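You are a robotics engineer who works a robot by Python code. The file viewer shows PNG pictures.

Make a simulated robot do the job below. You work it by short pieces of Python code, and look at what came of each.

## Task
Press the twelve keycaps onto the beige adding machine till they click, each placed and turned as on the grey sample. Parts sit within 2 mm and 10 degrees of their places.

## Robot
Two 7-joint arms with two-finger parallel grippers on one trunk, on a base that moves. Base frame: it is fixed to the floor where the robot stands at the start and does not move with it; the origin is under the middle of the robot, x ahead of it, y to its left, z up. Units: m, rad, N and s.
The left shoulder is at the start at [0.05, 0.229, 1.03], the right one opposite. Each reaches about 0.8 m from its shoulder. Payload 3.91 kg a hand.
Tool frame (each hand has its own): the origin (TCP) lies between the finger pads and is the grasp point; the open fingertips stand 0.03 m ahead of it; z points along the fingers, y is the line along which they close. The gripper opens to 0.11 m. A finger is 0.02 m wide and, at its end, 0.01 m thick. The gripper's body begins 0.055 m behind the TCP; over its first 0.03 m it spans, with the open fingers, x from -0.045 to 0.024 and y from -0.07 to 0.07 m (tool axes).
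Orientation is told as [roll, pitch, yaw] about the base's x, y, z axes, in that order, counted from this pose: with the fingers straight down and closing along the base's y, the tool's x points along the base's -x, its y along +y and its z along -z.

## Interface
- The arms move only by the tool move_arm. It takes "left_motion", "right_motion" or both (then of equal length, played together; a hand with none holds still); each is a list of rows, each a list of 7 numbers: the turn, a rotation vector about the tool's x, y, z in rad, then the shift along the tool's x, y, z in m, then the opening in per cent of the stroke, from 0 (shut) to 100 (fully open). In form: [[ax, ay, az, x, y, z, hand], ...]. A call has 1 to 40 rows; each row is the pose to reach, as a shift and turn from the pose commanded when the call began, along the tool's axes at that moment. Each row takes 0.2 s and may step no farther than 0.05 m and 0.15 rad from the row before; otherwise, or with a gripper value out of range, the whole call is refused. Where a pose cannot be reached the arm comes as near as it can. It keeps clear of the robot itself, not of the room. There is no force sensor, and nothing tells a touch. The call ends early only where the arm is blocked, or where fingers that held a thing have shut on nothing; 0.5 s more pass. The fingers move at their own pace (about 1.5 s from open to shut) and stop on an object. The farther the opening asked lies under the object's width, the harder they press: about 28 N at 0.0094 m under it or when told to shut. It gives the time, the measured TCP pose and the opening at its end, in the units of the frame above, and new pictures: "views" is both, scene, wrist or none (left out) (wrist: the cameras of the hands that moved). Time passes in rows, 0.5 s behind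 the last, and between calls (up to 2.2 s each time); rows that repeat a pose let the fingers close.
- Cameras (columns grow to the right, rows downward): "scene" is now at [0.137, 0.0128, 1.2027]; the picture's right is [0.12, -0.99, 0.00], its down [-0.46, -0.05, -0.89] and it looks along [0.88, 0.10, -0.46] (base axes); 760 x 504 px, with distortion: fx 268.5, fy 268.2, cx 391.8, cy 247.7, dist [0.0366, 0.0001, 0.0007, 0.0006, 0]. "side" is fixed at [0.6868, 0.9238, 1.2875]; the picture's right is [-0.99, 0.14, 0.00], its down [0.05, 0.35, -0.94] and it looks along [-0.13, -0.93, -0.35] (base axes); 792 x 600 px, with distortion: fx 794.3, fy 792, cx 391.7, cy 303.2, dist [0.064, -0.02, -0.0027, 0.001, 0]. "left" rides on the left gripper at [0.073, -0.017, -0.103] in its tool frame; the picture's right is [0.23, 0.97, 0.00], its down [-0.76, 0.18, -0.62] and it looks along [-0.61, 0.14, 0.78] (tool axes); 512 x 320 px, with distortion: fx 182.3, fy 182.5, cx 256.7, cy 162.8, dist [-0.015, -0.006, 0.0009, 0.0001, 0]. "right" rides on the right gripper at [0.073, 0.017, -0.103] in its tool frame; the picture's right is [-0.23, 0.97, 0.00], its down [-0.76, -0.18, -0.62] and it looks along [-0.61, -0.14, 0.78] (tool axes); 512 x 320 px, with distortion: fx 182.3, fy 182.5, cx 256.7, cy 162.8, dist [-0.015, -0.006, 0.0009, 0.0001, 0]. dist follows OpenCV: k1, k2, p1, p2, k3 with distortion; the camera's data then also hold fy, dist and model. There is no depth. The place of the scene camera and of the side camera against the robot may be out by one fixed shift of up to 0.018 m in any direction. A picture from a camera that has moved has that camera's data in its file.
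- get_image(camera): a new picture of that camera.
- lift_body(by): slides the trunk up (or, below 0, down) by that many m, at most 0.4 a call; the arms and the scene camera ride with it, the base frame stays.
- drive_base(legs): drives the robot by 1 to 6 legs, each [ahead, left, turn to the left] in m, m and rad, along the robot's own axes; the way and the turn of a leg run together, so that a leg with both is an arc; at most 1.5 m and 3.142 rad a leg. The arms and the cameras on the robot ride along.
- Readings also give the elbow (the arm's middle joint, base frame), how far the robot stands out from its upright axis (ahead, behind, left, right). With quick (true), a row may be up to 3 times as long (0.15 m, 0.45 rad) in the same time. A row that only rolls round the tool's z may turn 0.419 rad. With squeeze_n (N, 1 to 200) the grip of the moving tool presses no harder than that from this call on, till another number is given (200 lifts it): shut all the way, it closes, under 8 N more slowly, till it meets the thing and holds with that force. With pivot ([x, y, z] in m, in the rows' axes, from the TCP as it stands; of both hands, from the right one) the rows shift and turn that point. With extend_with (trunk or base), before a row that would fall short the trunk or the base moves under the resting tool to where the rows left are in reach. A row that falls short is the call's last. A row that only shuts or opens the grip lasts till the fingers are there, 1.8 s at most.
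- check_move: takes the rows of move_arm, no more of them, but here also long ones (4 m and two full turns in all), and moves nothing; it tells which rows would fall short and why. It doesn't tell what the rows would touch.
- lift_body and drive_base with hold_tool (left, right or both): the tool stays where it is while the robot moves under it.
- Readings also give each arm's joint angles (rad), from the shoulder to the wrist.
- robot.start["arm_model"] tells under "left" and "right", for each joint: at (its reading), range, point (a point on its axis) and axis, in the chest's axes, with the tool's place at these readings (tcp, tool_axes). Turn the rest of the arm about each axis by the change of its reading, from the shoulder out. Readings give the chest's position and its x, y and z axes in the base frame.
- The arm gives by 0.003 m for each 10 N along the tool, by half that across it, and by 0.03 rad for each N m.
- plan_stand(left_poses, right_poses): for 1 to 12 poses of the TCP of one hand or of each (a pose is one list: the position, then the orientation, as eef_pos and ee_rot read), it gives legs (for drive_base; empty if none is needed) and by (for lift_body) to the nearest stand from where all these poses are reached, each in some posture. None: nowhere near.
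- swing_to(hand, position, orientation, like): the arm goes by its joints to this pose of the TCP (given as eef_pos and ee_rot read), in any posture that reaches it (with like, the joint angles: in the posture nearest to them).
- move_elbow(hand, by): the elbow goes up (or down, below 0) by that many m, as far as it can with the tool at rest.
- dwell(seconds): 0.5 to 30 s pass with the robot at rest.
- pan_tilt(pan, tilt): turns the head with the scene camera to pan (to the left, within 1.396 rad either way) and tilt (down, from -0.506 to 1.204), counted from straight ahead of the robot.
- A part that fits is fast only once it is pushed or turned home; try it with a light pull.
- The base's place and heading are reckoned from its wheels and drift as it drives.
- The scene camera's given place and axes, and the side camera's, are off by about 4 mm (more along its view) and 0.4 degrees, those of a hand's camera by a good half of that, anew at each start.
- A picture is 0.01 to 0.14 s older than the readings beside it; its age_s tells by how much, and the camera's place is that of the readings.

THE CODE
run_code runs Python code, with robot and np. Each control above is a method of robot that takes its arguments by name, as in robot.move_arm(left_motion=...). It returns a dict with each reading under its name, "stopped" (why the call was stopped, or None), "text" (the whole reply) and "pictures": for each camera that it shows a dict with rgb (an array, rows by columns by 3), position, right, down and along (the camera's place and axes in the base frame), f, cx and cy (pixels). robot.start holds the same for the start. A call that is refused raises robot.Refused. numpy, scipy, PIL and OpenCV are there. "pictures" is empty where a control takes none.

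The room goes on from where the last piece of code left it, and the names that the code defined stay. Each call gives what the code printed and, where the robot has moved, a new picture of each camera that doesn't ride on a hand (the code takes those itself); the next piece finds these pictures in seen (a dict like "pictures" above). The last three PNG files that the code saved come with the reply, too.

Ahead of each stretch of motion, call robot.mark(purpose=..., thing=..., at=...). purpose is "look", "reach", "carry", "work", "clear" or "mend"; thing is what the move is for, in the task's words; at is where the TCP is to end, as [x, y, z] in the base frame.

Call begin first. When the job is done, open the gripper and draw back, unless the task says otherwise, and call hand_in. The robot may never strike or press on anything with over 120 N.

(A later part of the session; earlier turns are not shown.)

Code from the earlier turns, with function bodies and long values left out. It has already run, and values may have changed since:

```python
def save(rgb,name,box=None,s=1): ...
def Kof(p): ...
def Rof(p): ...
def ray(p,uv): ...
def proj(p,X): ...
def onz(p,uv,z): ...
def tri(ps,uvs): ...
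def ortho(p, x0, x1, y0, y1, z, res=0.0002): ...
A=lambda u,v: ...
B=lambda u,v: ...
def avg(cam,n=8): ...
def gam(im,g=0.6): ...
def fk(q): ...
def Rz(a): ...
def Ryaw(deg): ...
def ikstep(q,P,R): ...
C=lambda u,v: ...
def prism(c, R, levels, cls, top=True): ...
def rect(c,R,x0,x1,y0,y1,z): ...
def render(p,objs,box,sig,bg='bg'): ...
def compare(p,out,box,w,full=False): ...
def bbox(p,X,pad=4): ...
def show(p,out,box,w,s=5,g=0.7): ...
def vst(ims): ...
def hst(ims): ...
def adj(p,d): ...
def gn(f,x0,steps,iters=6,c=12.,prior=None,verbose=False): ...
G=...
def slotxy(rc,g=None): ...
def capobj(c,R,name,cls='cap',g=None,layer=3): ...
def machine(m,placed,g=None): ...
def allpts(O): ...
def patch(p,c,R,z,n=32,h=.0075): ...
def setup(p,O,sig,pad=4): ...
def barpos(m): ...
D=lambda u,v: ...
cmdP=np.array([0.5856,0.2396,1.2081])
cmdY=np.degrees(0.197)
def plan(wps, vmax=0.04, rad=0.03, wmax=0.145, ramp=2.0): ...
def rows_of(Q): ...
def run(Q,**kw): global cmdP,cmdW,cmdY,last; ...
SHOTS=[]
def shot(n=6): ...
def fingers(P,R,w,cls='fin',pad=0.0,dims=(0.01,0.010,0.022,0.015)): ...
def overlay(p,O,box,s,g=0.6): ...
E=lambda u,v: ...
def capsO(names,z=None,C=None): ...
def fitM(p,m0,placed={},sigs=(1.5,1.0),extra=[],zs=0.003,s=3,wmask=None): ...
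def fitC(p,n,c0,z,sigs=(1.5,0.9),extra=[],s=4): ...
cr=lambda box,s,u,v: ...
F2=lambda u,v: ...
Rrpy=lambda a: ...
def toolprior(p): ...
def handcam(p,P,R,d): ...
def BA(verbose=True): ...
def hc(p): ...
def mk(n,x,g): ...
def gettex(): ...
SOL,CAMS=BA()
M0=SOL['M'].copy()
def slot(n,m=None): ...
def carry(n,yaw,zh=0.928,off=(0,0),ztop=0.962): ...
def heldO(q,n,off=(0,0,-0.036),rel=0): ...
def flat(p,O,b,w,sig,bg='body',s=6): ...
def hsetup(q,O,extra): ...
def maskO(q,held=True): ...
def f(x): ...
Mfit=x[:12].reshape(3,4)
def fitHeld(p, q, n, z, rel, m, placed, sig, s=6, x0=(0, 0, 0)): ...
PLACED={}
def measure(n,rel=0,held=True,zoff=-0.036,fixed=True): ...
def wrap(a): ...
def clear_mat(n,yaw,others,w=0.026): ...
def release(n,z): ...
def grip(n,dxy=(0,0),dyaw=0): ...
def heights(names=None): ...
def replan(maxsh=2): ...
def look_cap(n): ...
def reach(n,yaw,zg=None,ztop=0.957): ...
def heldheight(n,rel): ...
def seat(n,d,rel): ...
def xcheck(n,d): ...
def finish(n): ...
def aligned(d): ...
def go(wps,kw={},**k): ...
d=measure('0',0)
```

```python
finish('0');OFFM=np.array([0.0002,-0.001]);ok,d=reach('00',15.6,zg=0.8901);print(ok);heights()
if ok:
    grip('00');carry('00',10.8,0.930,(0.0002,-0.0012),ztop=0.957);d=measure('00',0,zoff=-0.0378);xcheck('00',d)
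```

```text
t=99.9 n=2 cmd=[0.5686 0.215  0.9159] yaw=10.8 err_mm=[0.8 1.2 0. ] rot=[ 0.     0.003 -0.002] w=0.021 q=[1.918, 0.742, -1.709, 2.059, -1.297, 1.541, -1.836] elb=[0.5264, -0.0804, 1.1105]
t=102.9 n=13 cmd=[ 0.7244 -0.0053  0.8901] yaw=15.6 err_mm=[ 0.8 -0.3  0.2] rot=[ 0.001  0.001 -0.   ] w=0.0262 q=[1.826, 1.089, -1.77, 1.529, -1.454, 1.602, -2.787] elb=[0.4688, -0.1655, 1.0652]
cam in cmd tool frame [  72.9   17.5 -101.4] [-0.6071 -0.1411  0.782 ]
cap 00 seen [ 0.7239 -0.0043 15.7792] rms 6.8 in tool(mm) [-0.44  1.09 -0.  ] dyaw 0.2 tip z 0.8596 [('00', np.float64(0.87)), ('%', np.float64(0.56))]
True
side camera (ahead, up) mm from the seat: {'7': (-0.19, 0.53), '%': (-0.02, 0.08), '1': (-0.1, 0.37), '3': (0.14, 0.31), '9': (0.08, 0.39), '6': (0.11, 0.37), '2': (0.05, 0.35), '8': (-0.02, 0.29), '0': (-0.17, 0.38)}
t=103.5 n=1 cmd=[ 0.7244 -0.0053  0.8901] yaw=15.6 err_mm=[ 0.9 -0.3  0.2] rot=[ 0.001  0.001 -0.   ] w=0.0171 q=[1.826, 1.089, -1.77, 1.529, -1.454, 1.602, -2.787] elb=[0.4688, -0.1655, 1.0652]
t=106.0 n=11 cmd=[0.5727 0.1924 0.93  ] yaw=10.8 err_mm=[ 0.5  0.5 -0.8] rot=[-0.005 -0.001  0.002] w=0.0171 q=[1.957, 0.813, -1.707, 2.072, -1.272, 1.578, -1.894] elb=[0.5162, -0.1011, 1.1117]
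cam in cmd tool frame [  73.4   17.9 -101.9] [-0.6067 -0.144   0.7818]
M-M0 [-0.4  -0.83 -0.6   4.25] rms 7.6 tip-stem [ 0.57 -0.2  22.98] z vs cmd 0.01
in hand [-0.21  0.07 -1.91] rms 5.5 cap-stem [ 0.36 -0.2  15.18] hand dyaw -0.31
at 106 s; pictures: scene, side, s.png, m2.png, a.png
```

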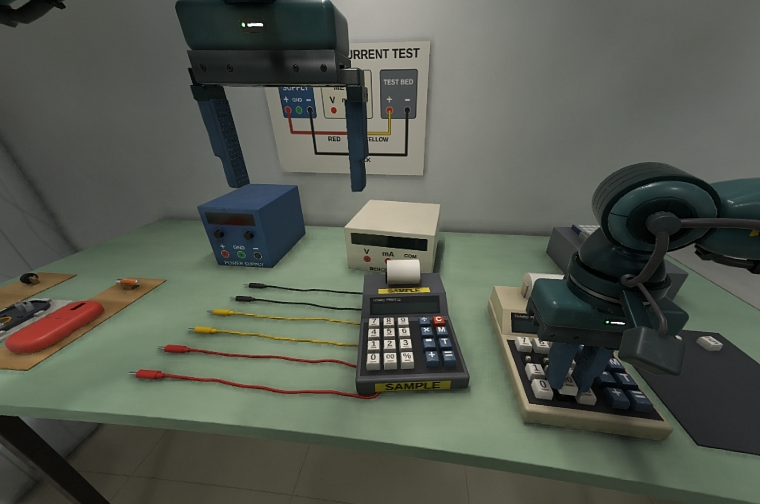

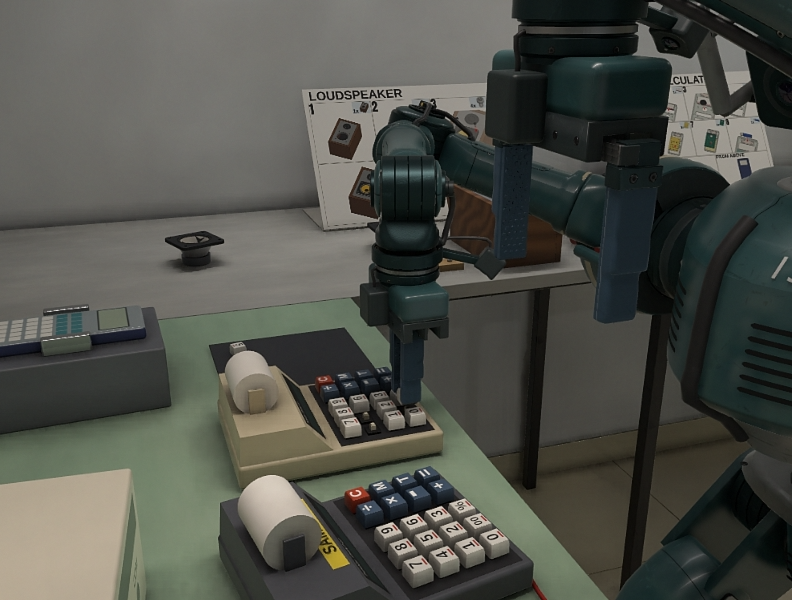

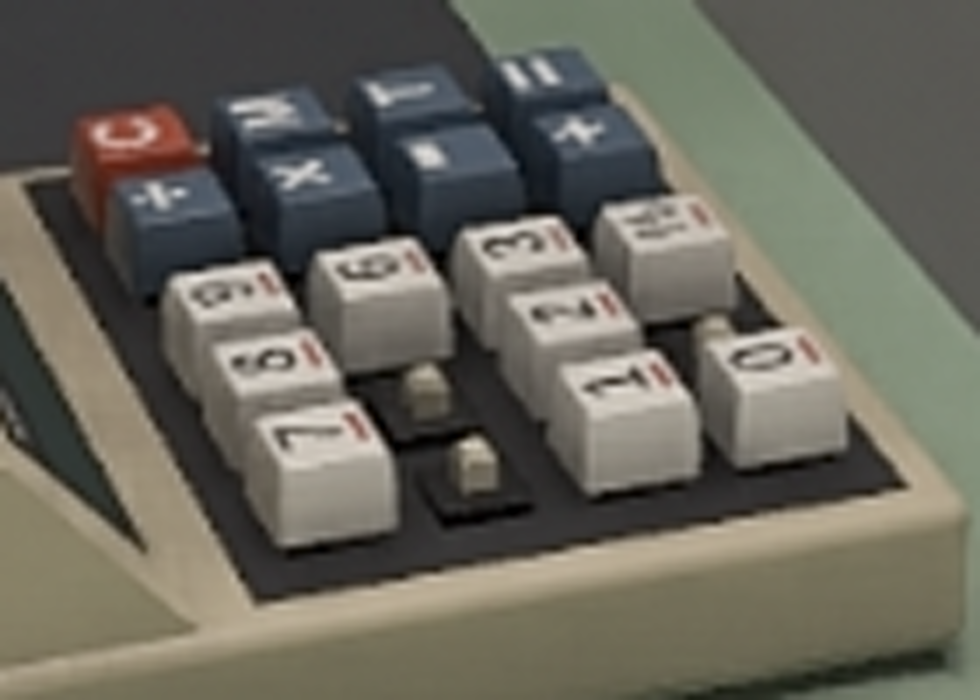

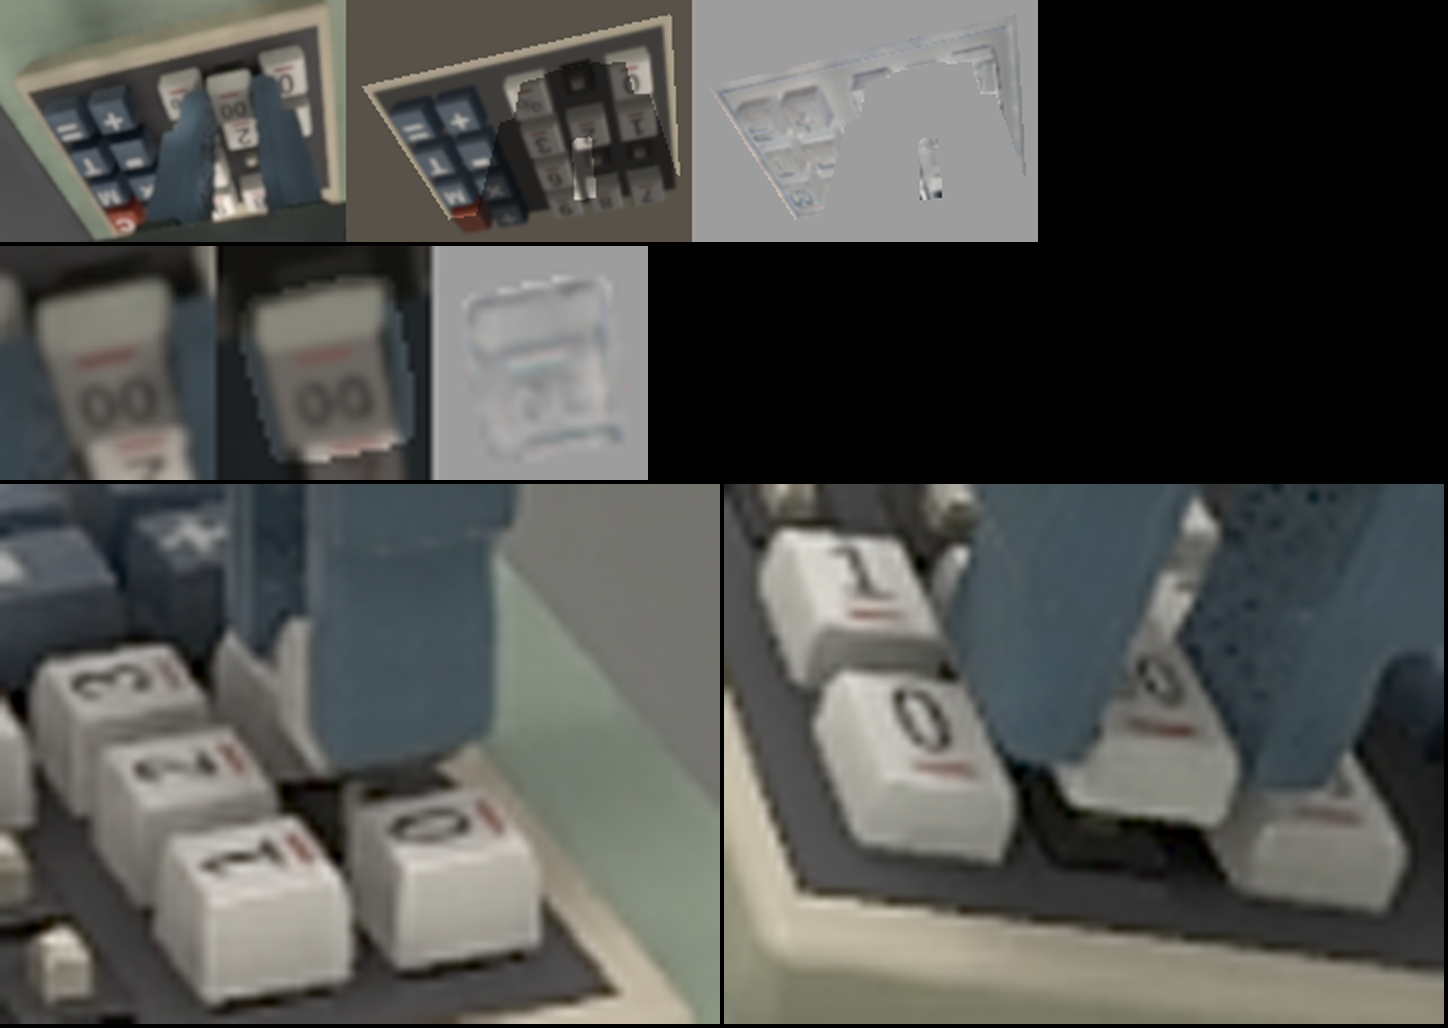

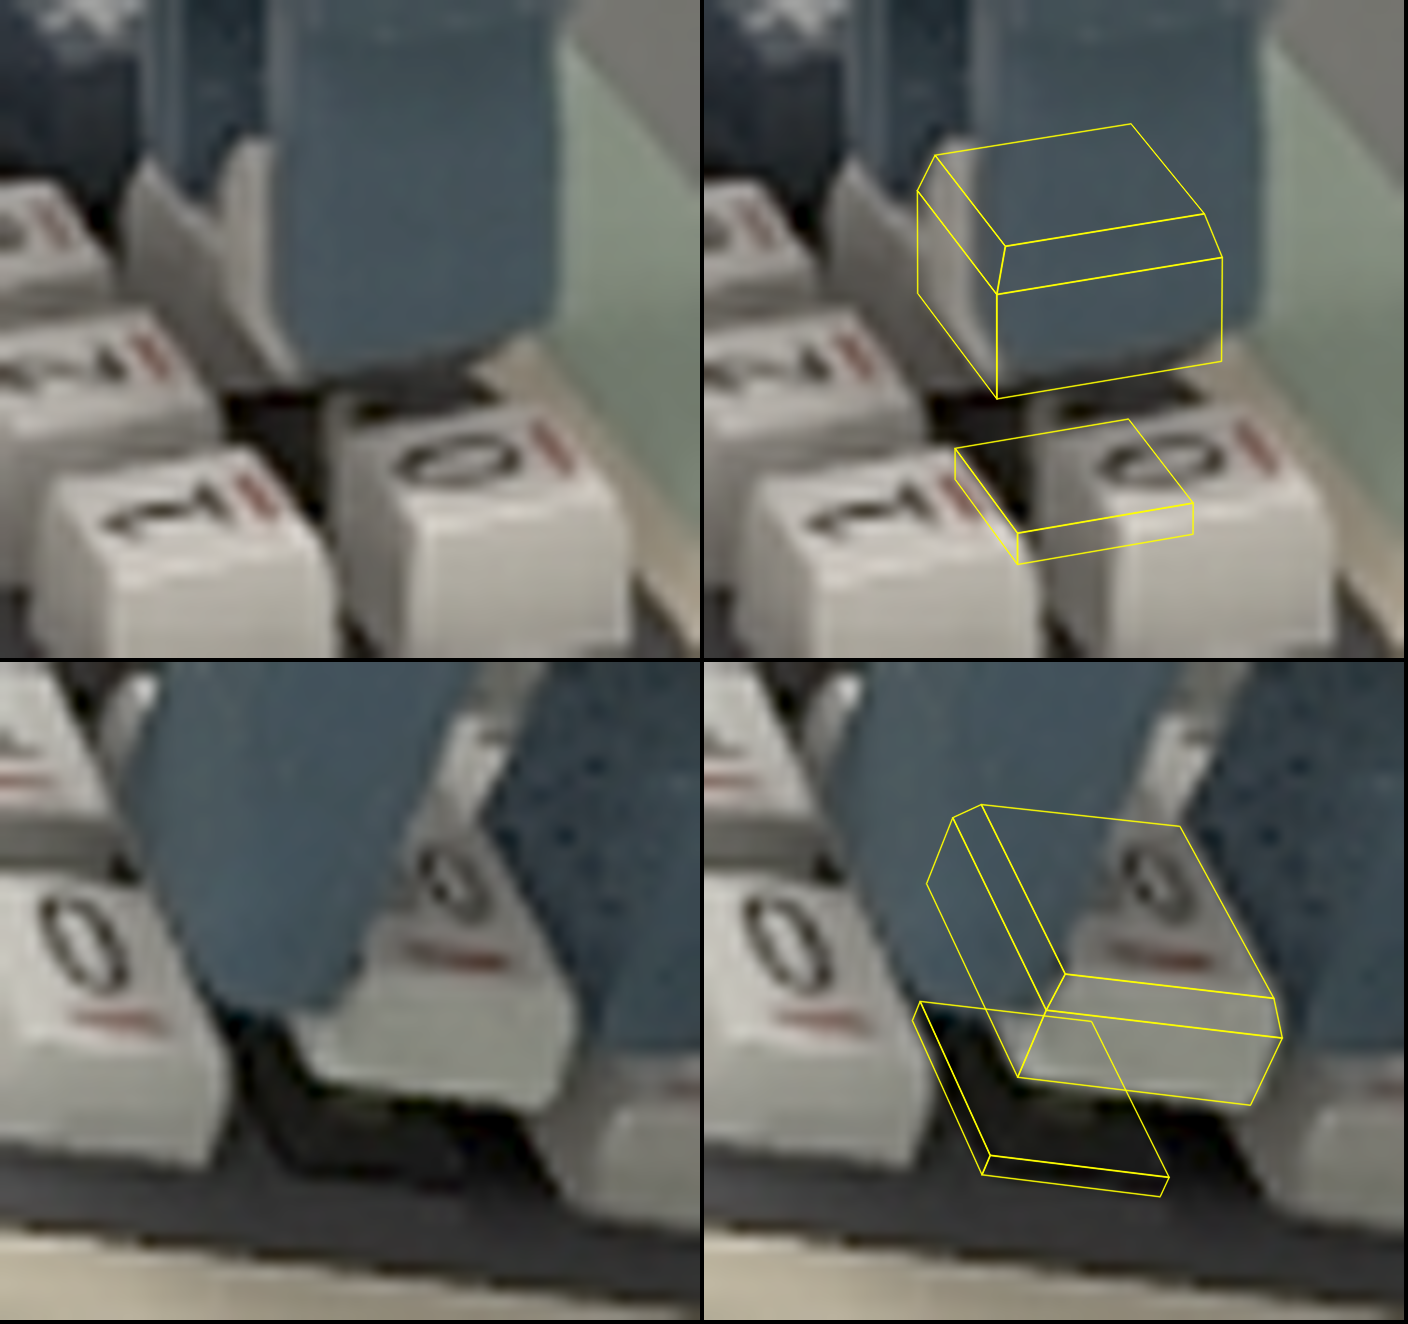

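```python
def refit_side(p=None,extra=[]):
    p=p or adj(avg('side',4),SOL['sd1']);m=Mfit[0].copy()
    # use only the housing, blue keys and bare stems
    cov=[dict(faces=[(a,'mask') for a,c in prism(slot(n,m),Rz(m[3]),[(0,0.0105),(0.019,0.0105)],'m')],layer=4) for n in PLACED]
    m,e,im=fitM(p,m,PLACED,sigs=(.8,.45),extra=extra+cov,zs=0.00001);print('machine in side camera, shift since start',((m-MSIDE0)*1000).round(2),round(e,1));Mfit[0]=m
MSIDE0=Mfit[0].copy();refit_side(SHOTS[-1]['side'],maskO(hc(SHOTS[-1])))
def lower(n,d):
    x,y=cmdP[:2]-d[:2];Y=np.radians(cmdY);free=SHOTS[-1]['tip'][2]-cmdP[2];z1=0.0160-free;z0=cmdP[2]
    robot.mark(purpose='carry',thing='keycap '+n,at=[float(x),float(y),float(z1)])
    run(np.array([[x,y,z0+(z1-z0)*s,Y,0] for s in (0.15,0.5,0.82,1)]))
lower('00',np.array([0.00025,-0.00015]));d=measure('00',0,zoff=-0.0378);xcheck('00',d)
```

```text
machine in side camera, shift since start [-0.04 -1.17 -0.    5.49] 11.7
t=107.0 n=4 cmd=[0.5725 0.1926 0.923 ] yaw=10.8 err_mm=[0.  1.2 0.4] rot=[-0.005 -0.001  0.002] w=0.0171 q=[1.944, 0.813, -1.712, 2.08, -1.286, 1.566, -1.887] elb=[0.5185, -0.099, 1.1133]
cam in cmd tool frame [  73.    18.5 -102.1] [-0.6086 -0.145   0.7801]
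M-M0 [ 0.13 -1.07 -0.79  4.62] rms 7.0 tip-stem [-0.2   0.62 16.67] z vs cmd 0.68
in hand [ 0.12  0.01 -1.43] rms 4.2 cap-stem [-0.07  0.62  8.87] hand dyaw -0.31
at 107 s; pictures: scene, side, m0.png, a.png
```

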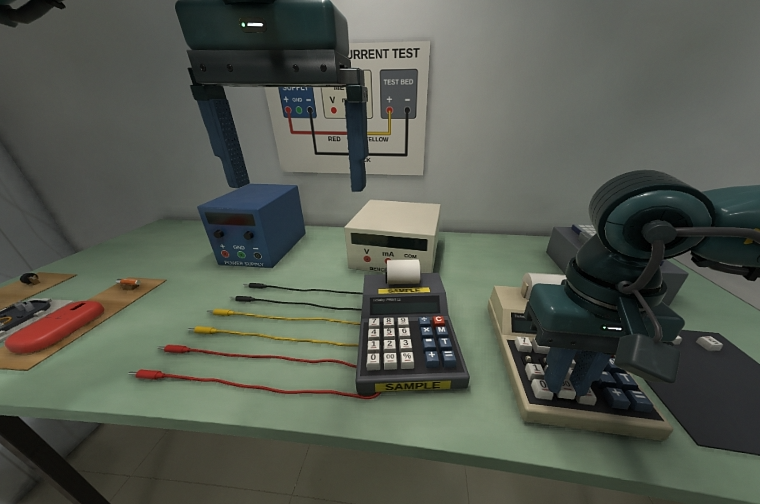

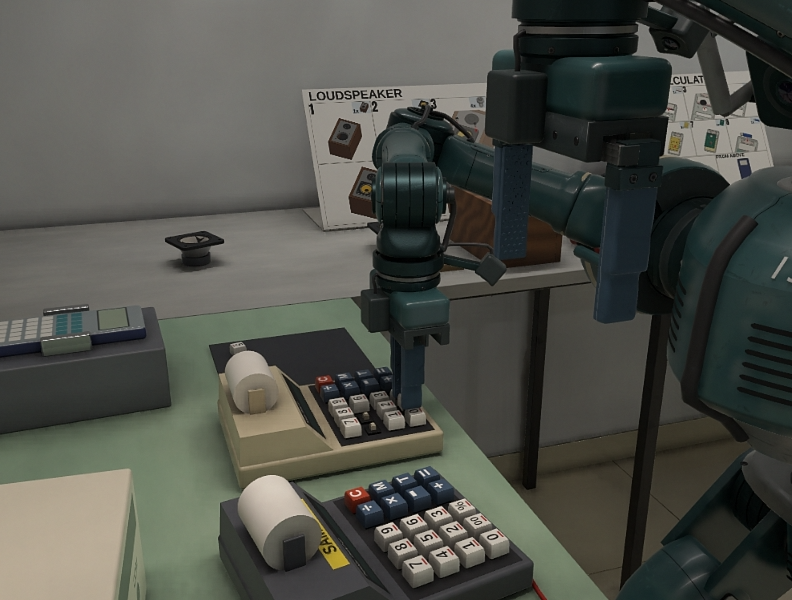

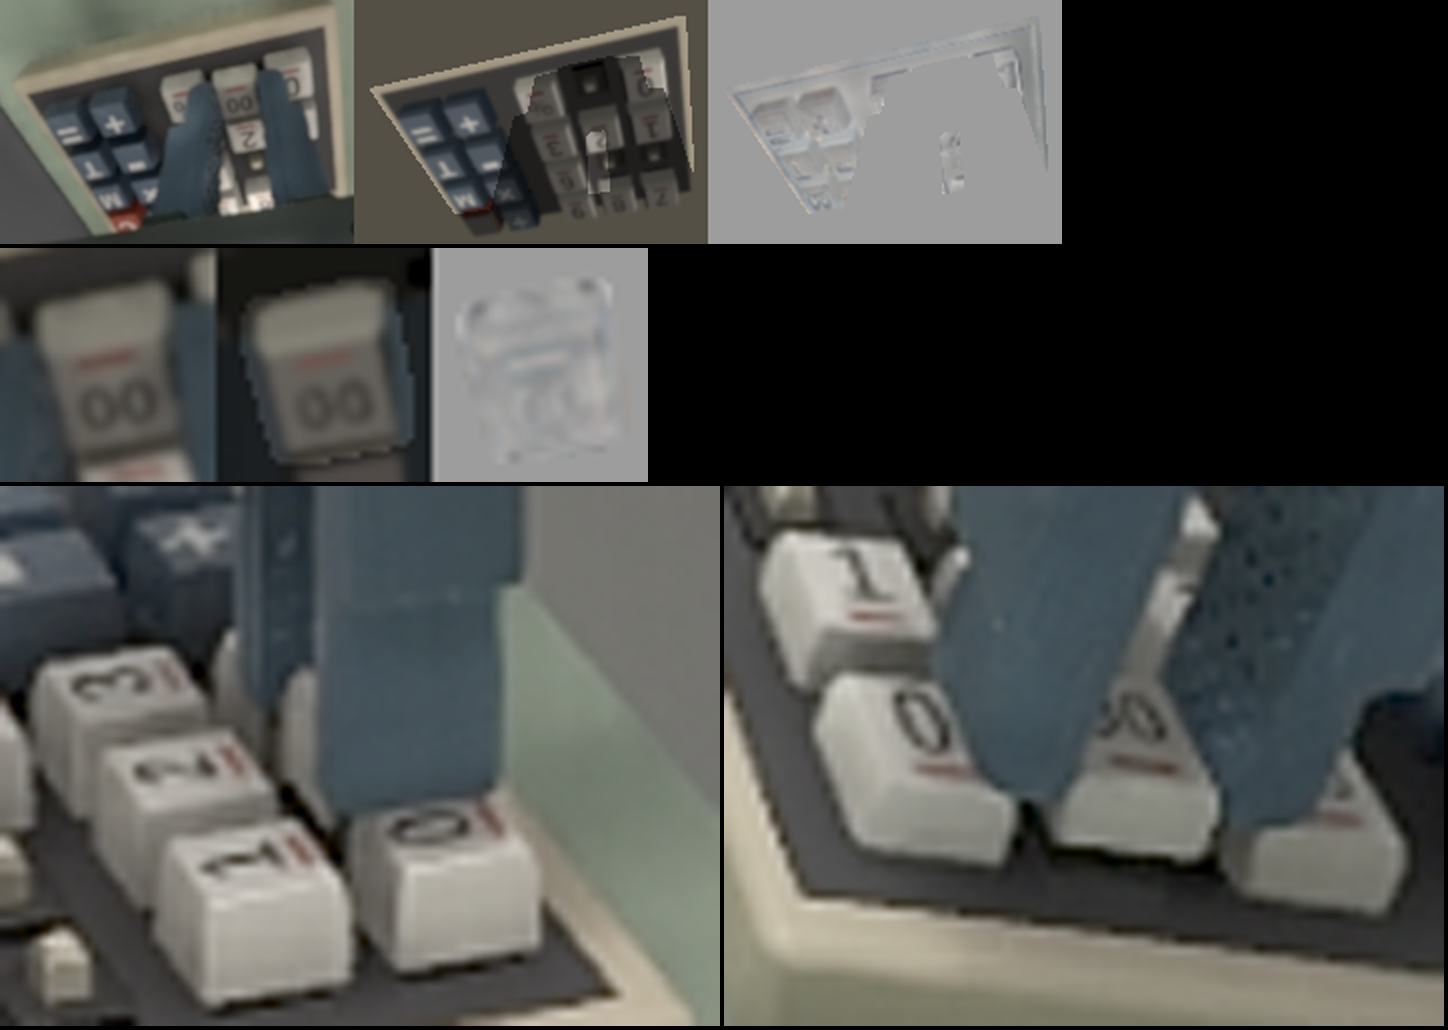

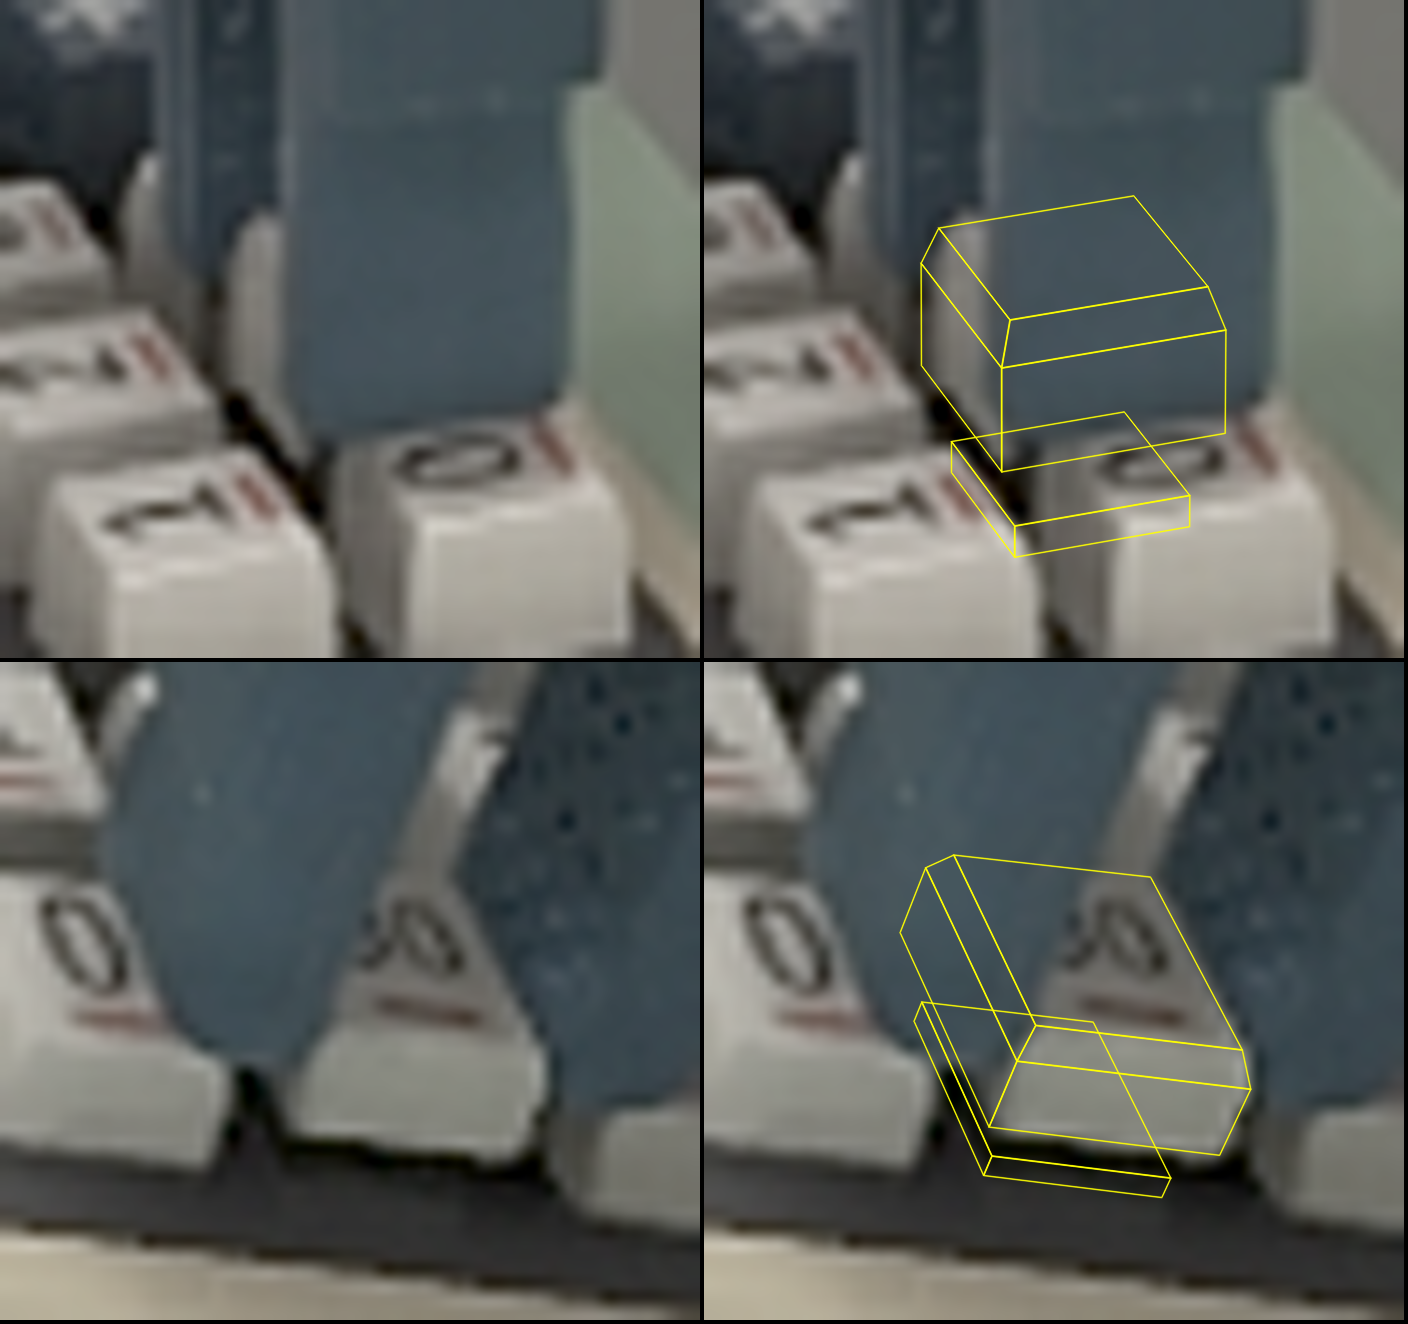

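```python
def letgo(n,dx):
    x,y,z=cmdP+dx;Y=np.radians(cmdY)
    robot.mark(purpose='clear',thing='keycap '+n,at=[float(x),float(y),0.930])
    run(np.array([[x,y,z,Y,0]]*(2 if np.any(dx) else 0)+[[x,y,z,Y,0.022]]*2+[[x,y,z+0.003,Y,0.022],[x,y,0.930,Y,0.022]]))
    PLACED[n]=0.0017;measure(n,held=False);p=SHOTS[-1];q=hc(p);m=p['m']
    O=[capobj(slot(n,m)+[0,0,G['seat']+0.0017],Rz(m[3]),n)]
    xcheck(n,np.array([0,0,G['seat']+0.0017]));save(overlay(q,O,(215,95,310,170),8),'b.png')
letgo('00',np.array([0.0003,-0.0005,-0.0005]))
```

```text
t=108.6 n=6 cmd=[0.5728 0.1921 0.93  ] yaw=10.8 err_mm=[-1.2  0.8 -0.2] rot=[-0.003 -0.001  0.002] w=0.0225 q=[1.953, 0.815, -1.7, 2.075, -1.274, 1.578, -1.888] elb=[0.5152, -0.1016, 1.1108]
cam in cmd tool frame [  74.7   19.2 -101.6] [-0.6095 -0.1419  0.78  ]
M-M0 [-0.25 -0.93 -0.48  5.39] rms 8.9 tip-stem [-0.54  0.16 22.99] z vs cmd 0.02
at 109 s; pictures: scene, side, m1.png, a.png, b.png
```

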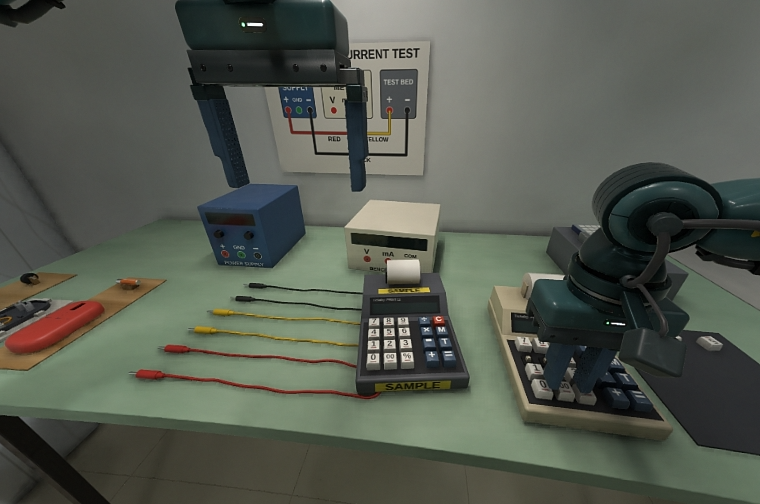

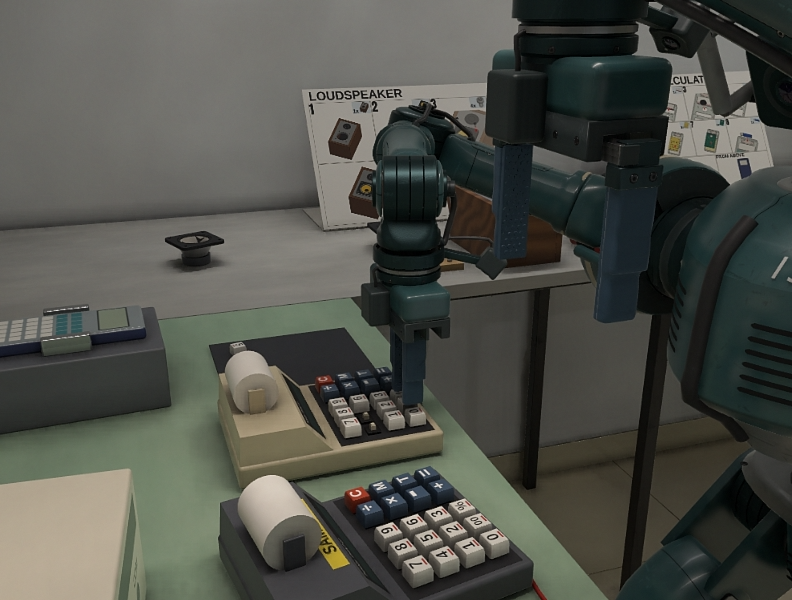

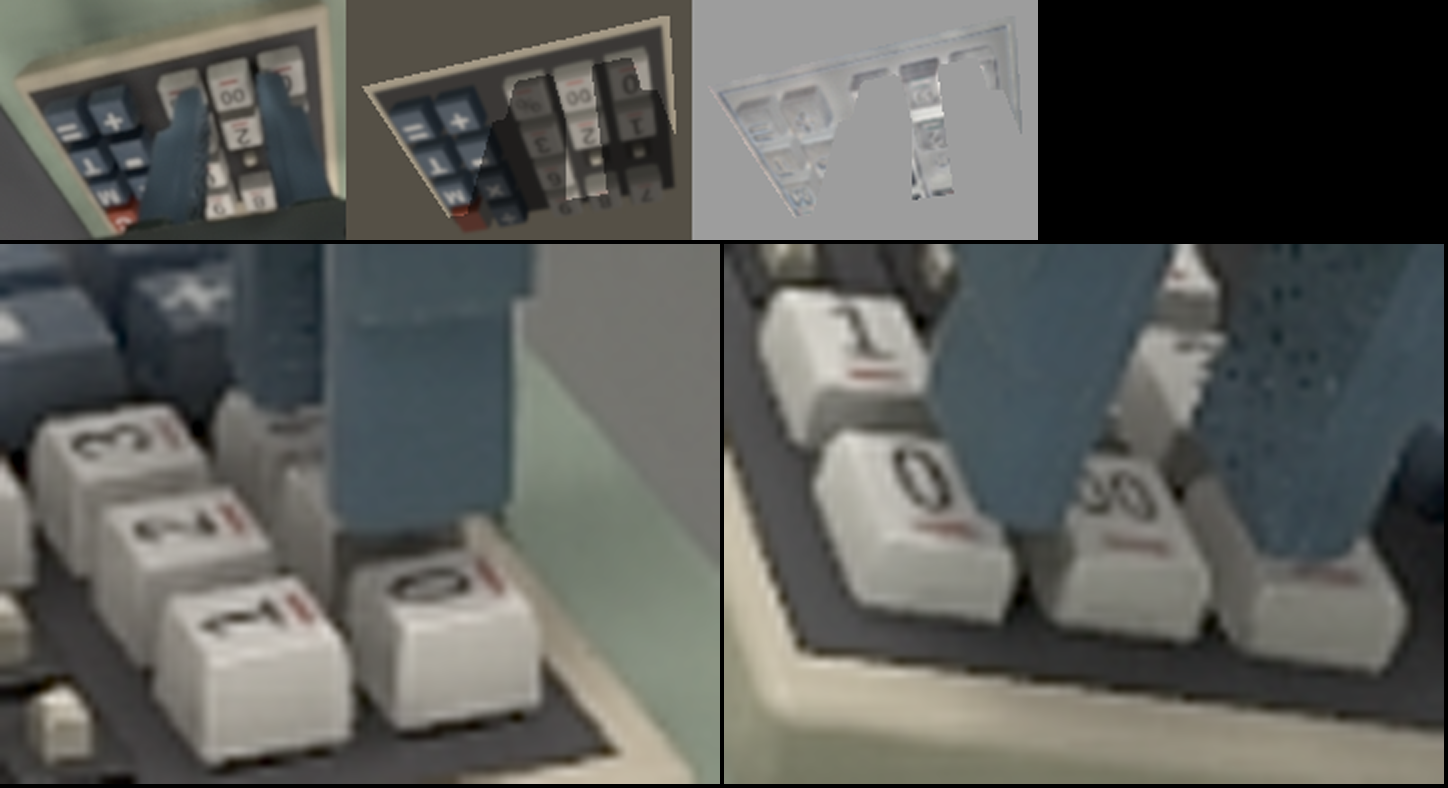

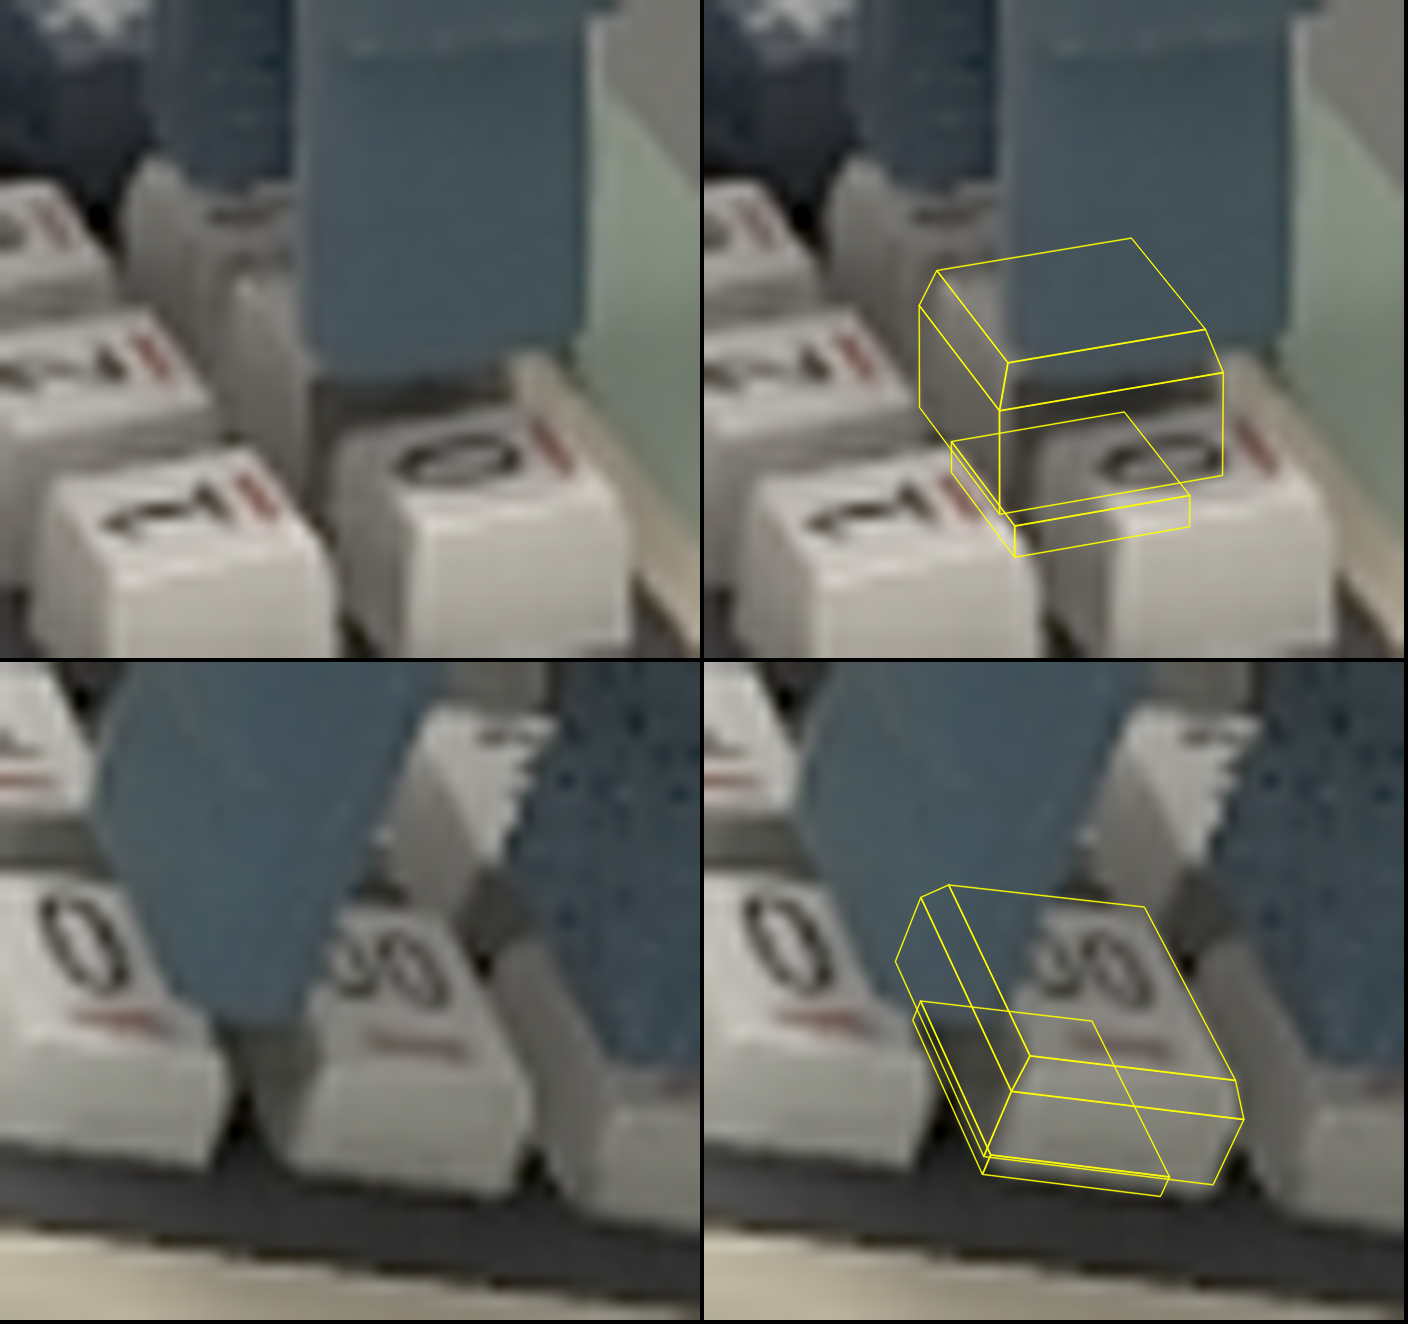

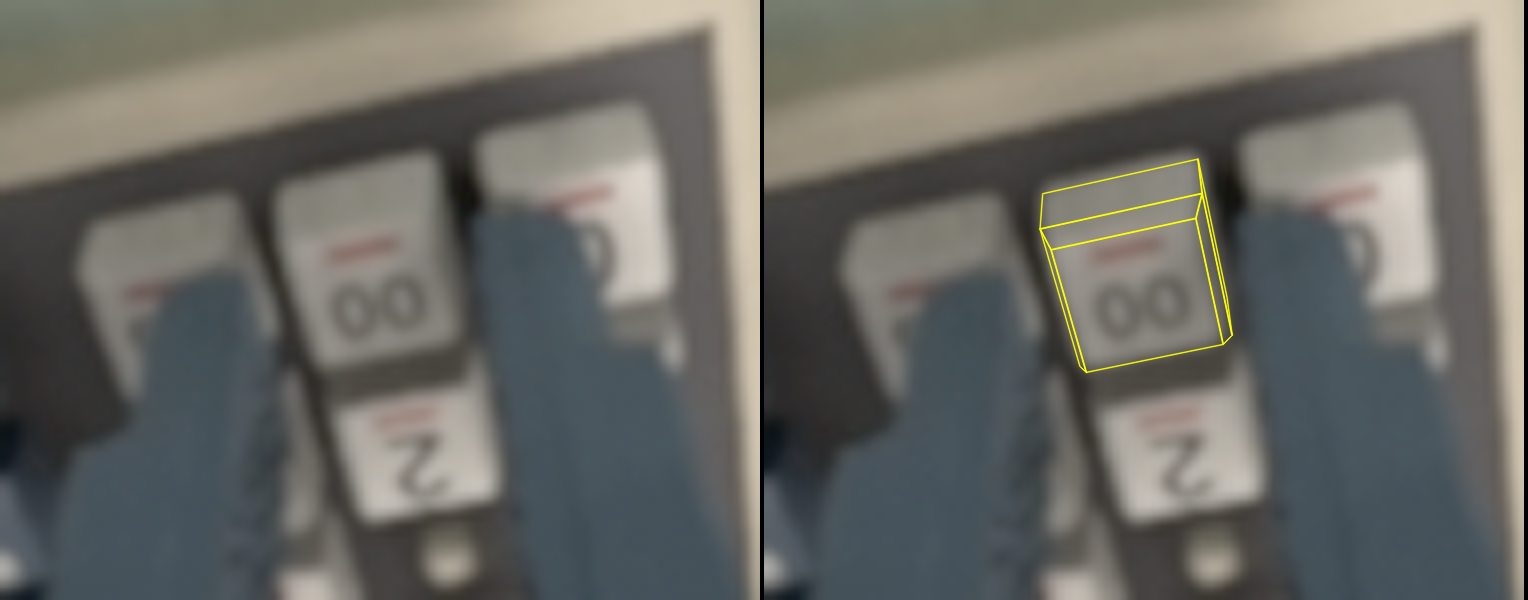

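```python
def press(n):
    x,y=cmdP[:2]-SHOTS[-1]['tip'][:2];Y=np.radians(cmdY)
    robot.mark(purpose='work',thing='keycap '+n,at=[float(x),float(y),0.9223])
    run(np.array([[cmdP[0],cmdP[1],cmdP[2],Y,0]]+[[x,y,z,Y,0] for z in (0.9285,0.9258,0.923,0.9203,0.9178,0.9163)]))
    PLACED[n]=0.0;measure(n,held=False)
LOOSE00=SHOTS[-1];press('00')
```

```text
t=110.6 n=7 cmd=[0.5733 0.1919 0.9163] yaw=10.8 err_mm=[-0.3  0.6  6.8] rot=[-0.001 -0.006  0.001] w=0.0003 q=[1.936, 0.817, -1.707, 2.079, -1.295, 1.567, -1.888] elb=[0.5173, -0.1005, 1.1086]
cam in cmd tool frame [  73.4   18.6 -108.7] [-0.6118 -0.1429  0.778 ]
M-M0 [ 0.19 -0.91 -2.68  3.7 ] rms 8.1 tip-stem [ 0.62 -0.15 16.28] z vs cmd 7.01
at 111 s; pictures: scene, side, m2.png
```

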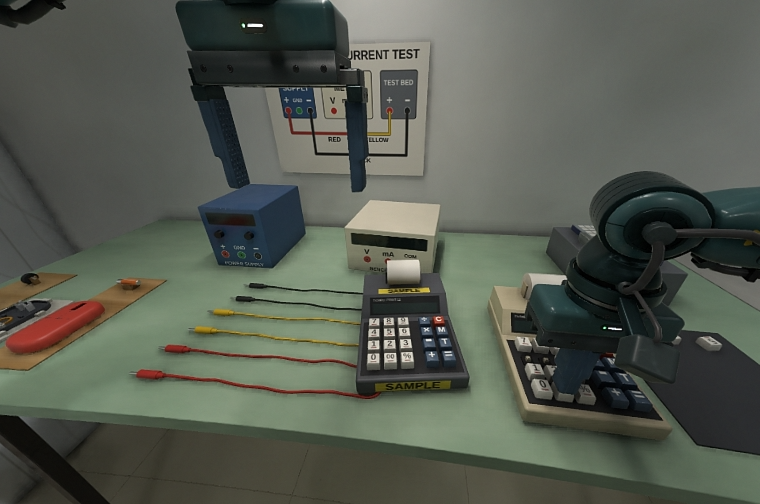

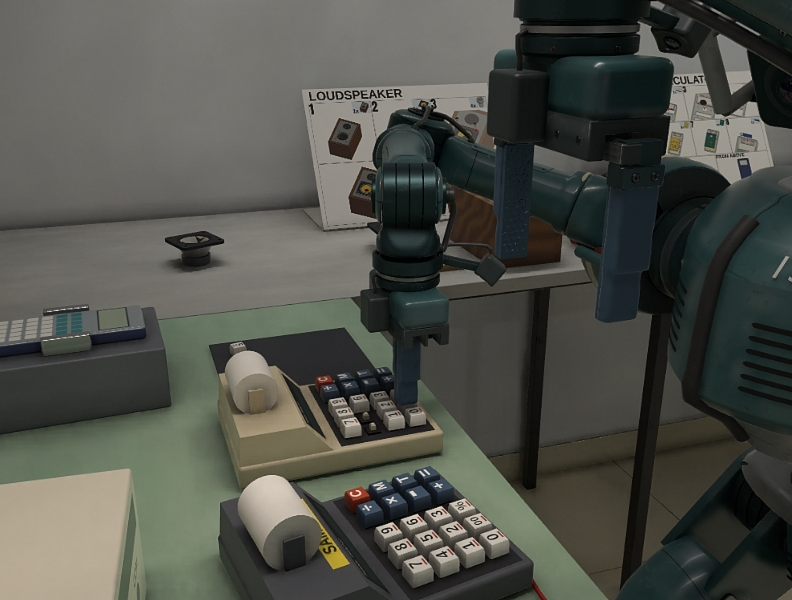

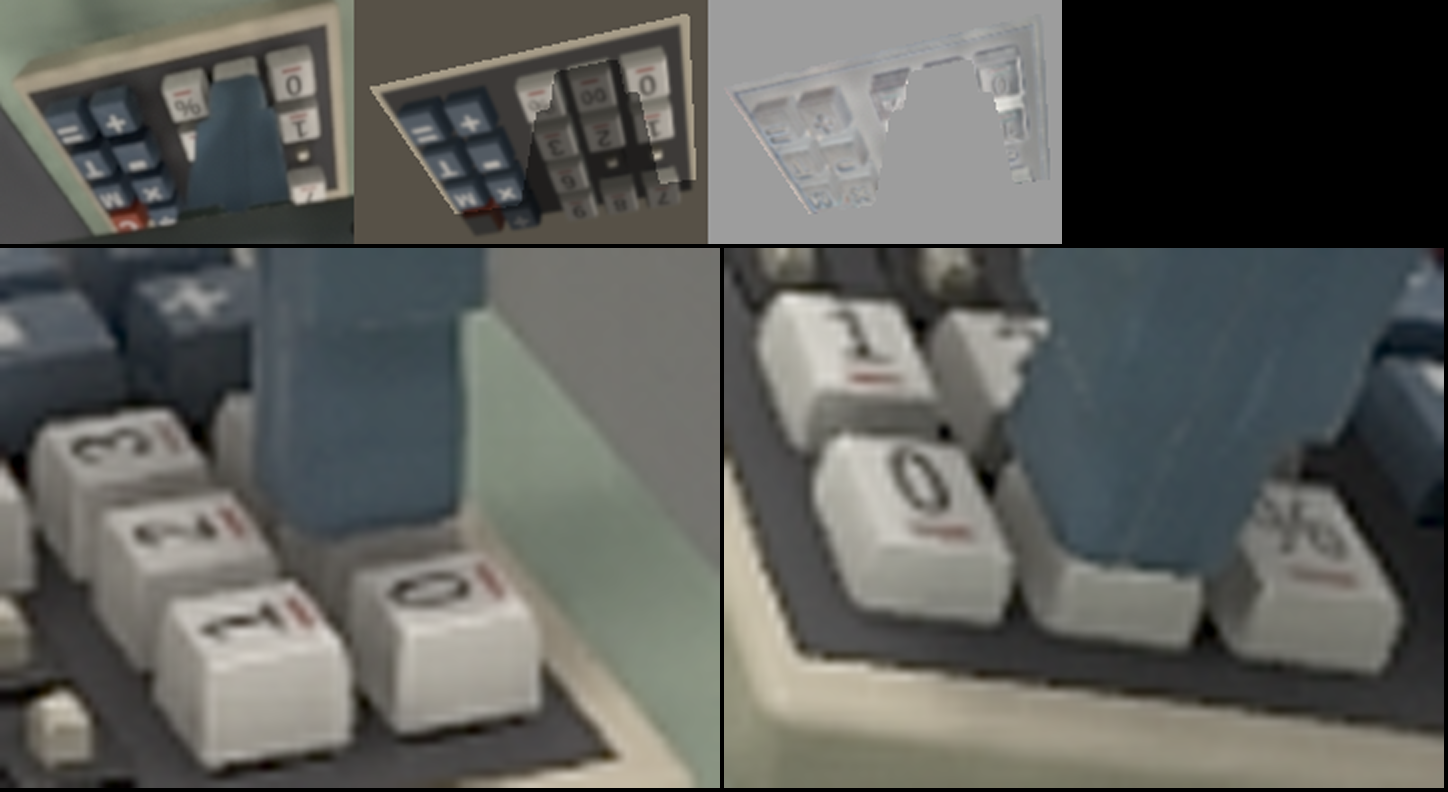

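```python
M0=M0+[0,-0.001,0,0.0048];MY=11.1
OFFM=np.array([-0.0007,-0.0017]);ok,d=reach('4',-65.4,ztop=0.958);print(ok);refit_side();heights()
```

```text
t=114.0 n=15 cmd=[ 0.7535 -0.0005  0.8881] yaw=-65.4 err_mm=[ 1.2 -0.4 -0.8] rot=[-0.002  0.003 -0.001] w=0.026 q=[1.855, 0.99, -1.847, 1.379, -1.407, 1.567, -1.438] elb=[0.4888, -0.1402, 1.0772]
cam in cmd tool frame [  73.1   18.2 -103.2] [-0.6034 -0.1437  0.7844]
cap 4 seen [  0.754   -0.0002 114.3698] rms 5.0 in tool(mm) [-0.1   0.09 -0.  ] dyaw -0.2 tip z 0.8578 [('4', np.float64(0.97)), ('8', np.float64(0.67))]
True
machine in side camera, shift since start [-0.   -1.08 -0.    4.69] 11.0
side camera (ahead, up) mm from the seat: {'7': (-0.19, 0.07), '%': (-0.35, -0.42), '1': (-0.19, -0.17), '3': (-0.17, -0.21), '9': (-0.11, -0.0), '6': (-0.15, -0.1), '2': (-0.16, -0.17), '8': (-0.1, -0.11), '0': (-0.24, -0.2), '00': (-0.22, -0.27)}
at 114 s; pictures: scene, side, p.png, s.png
```

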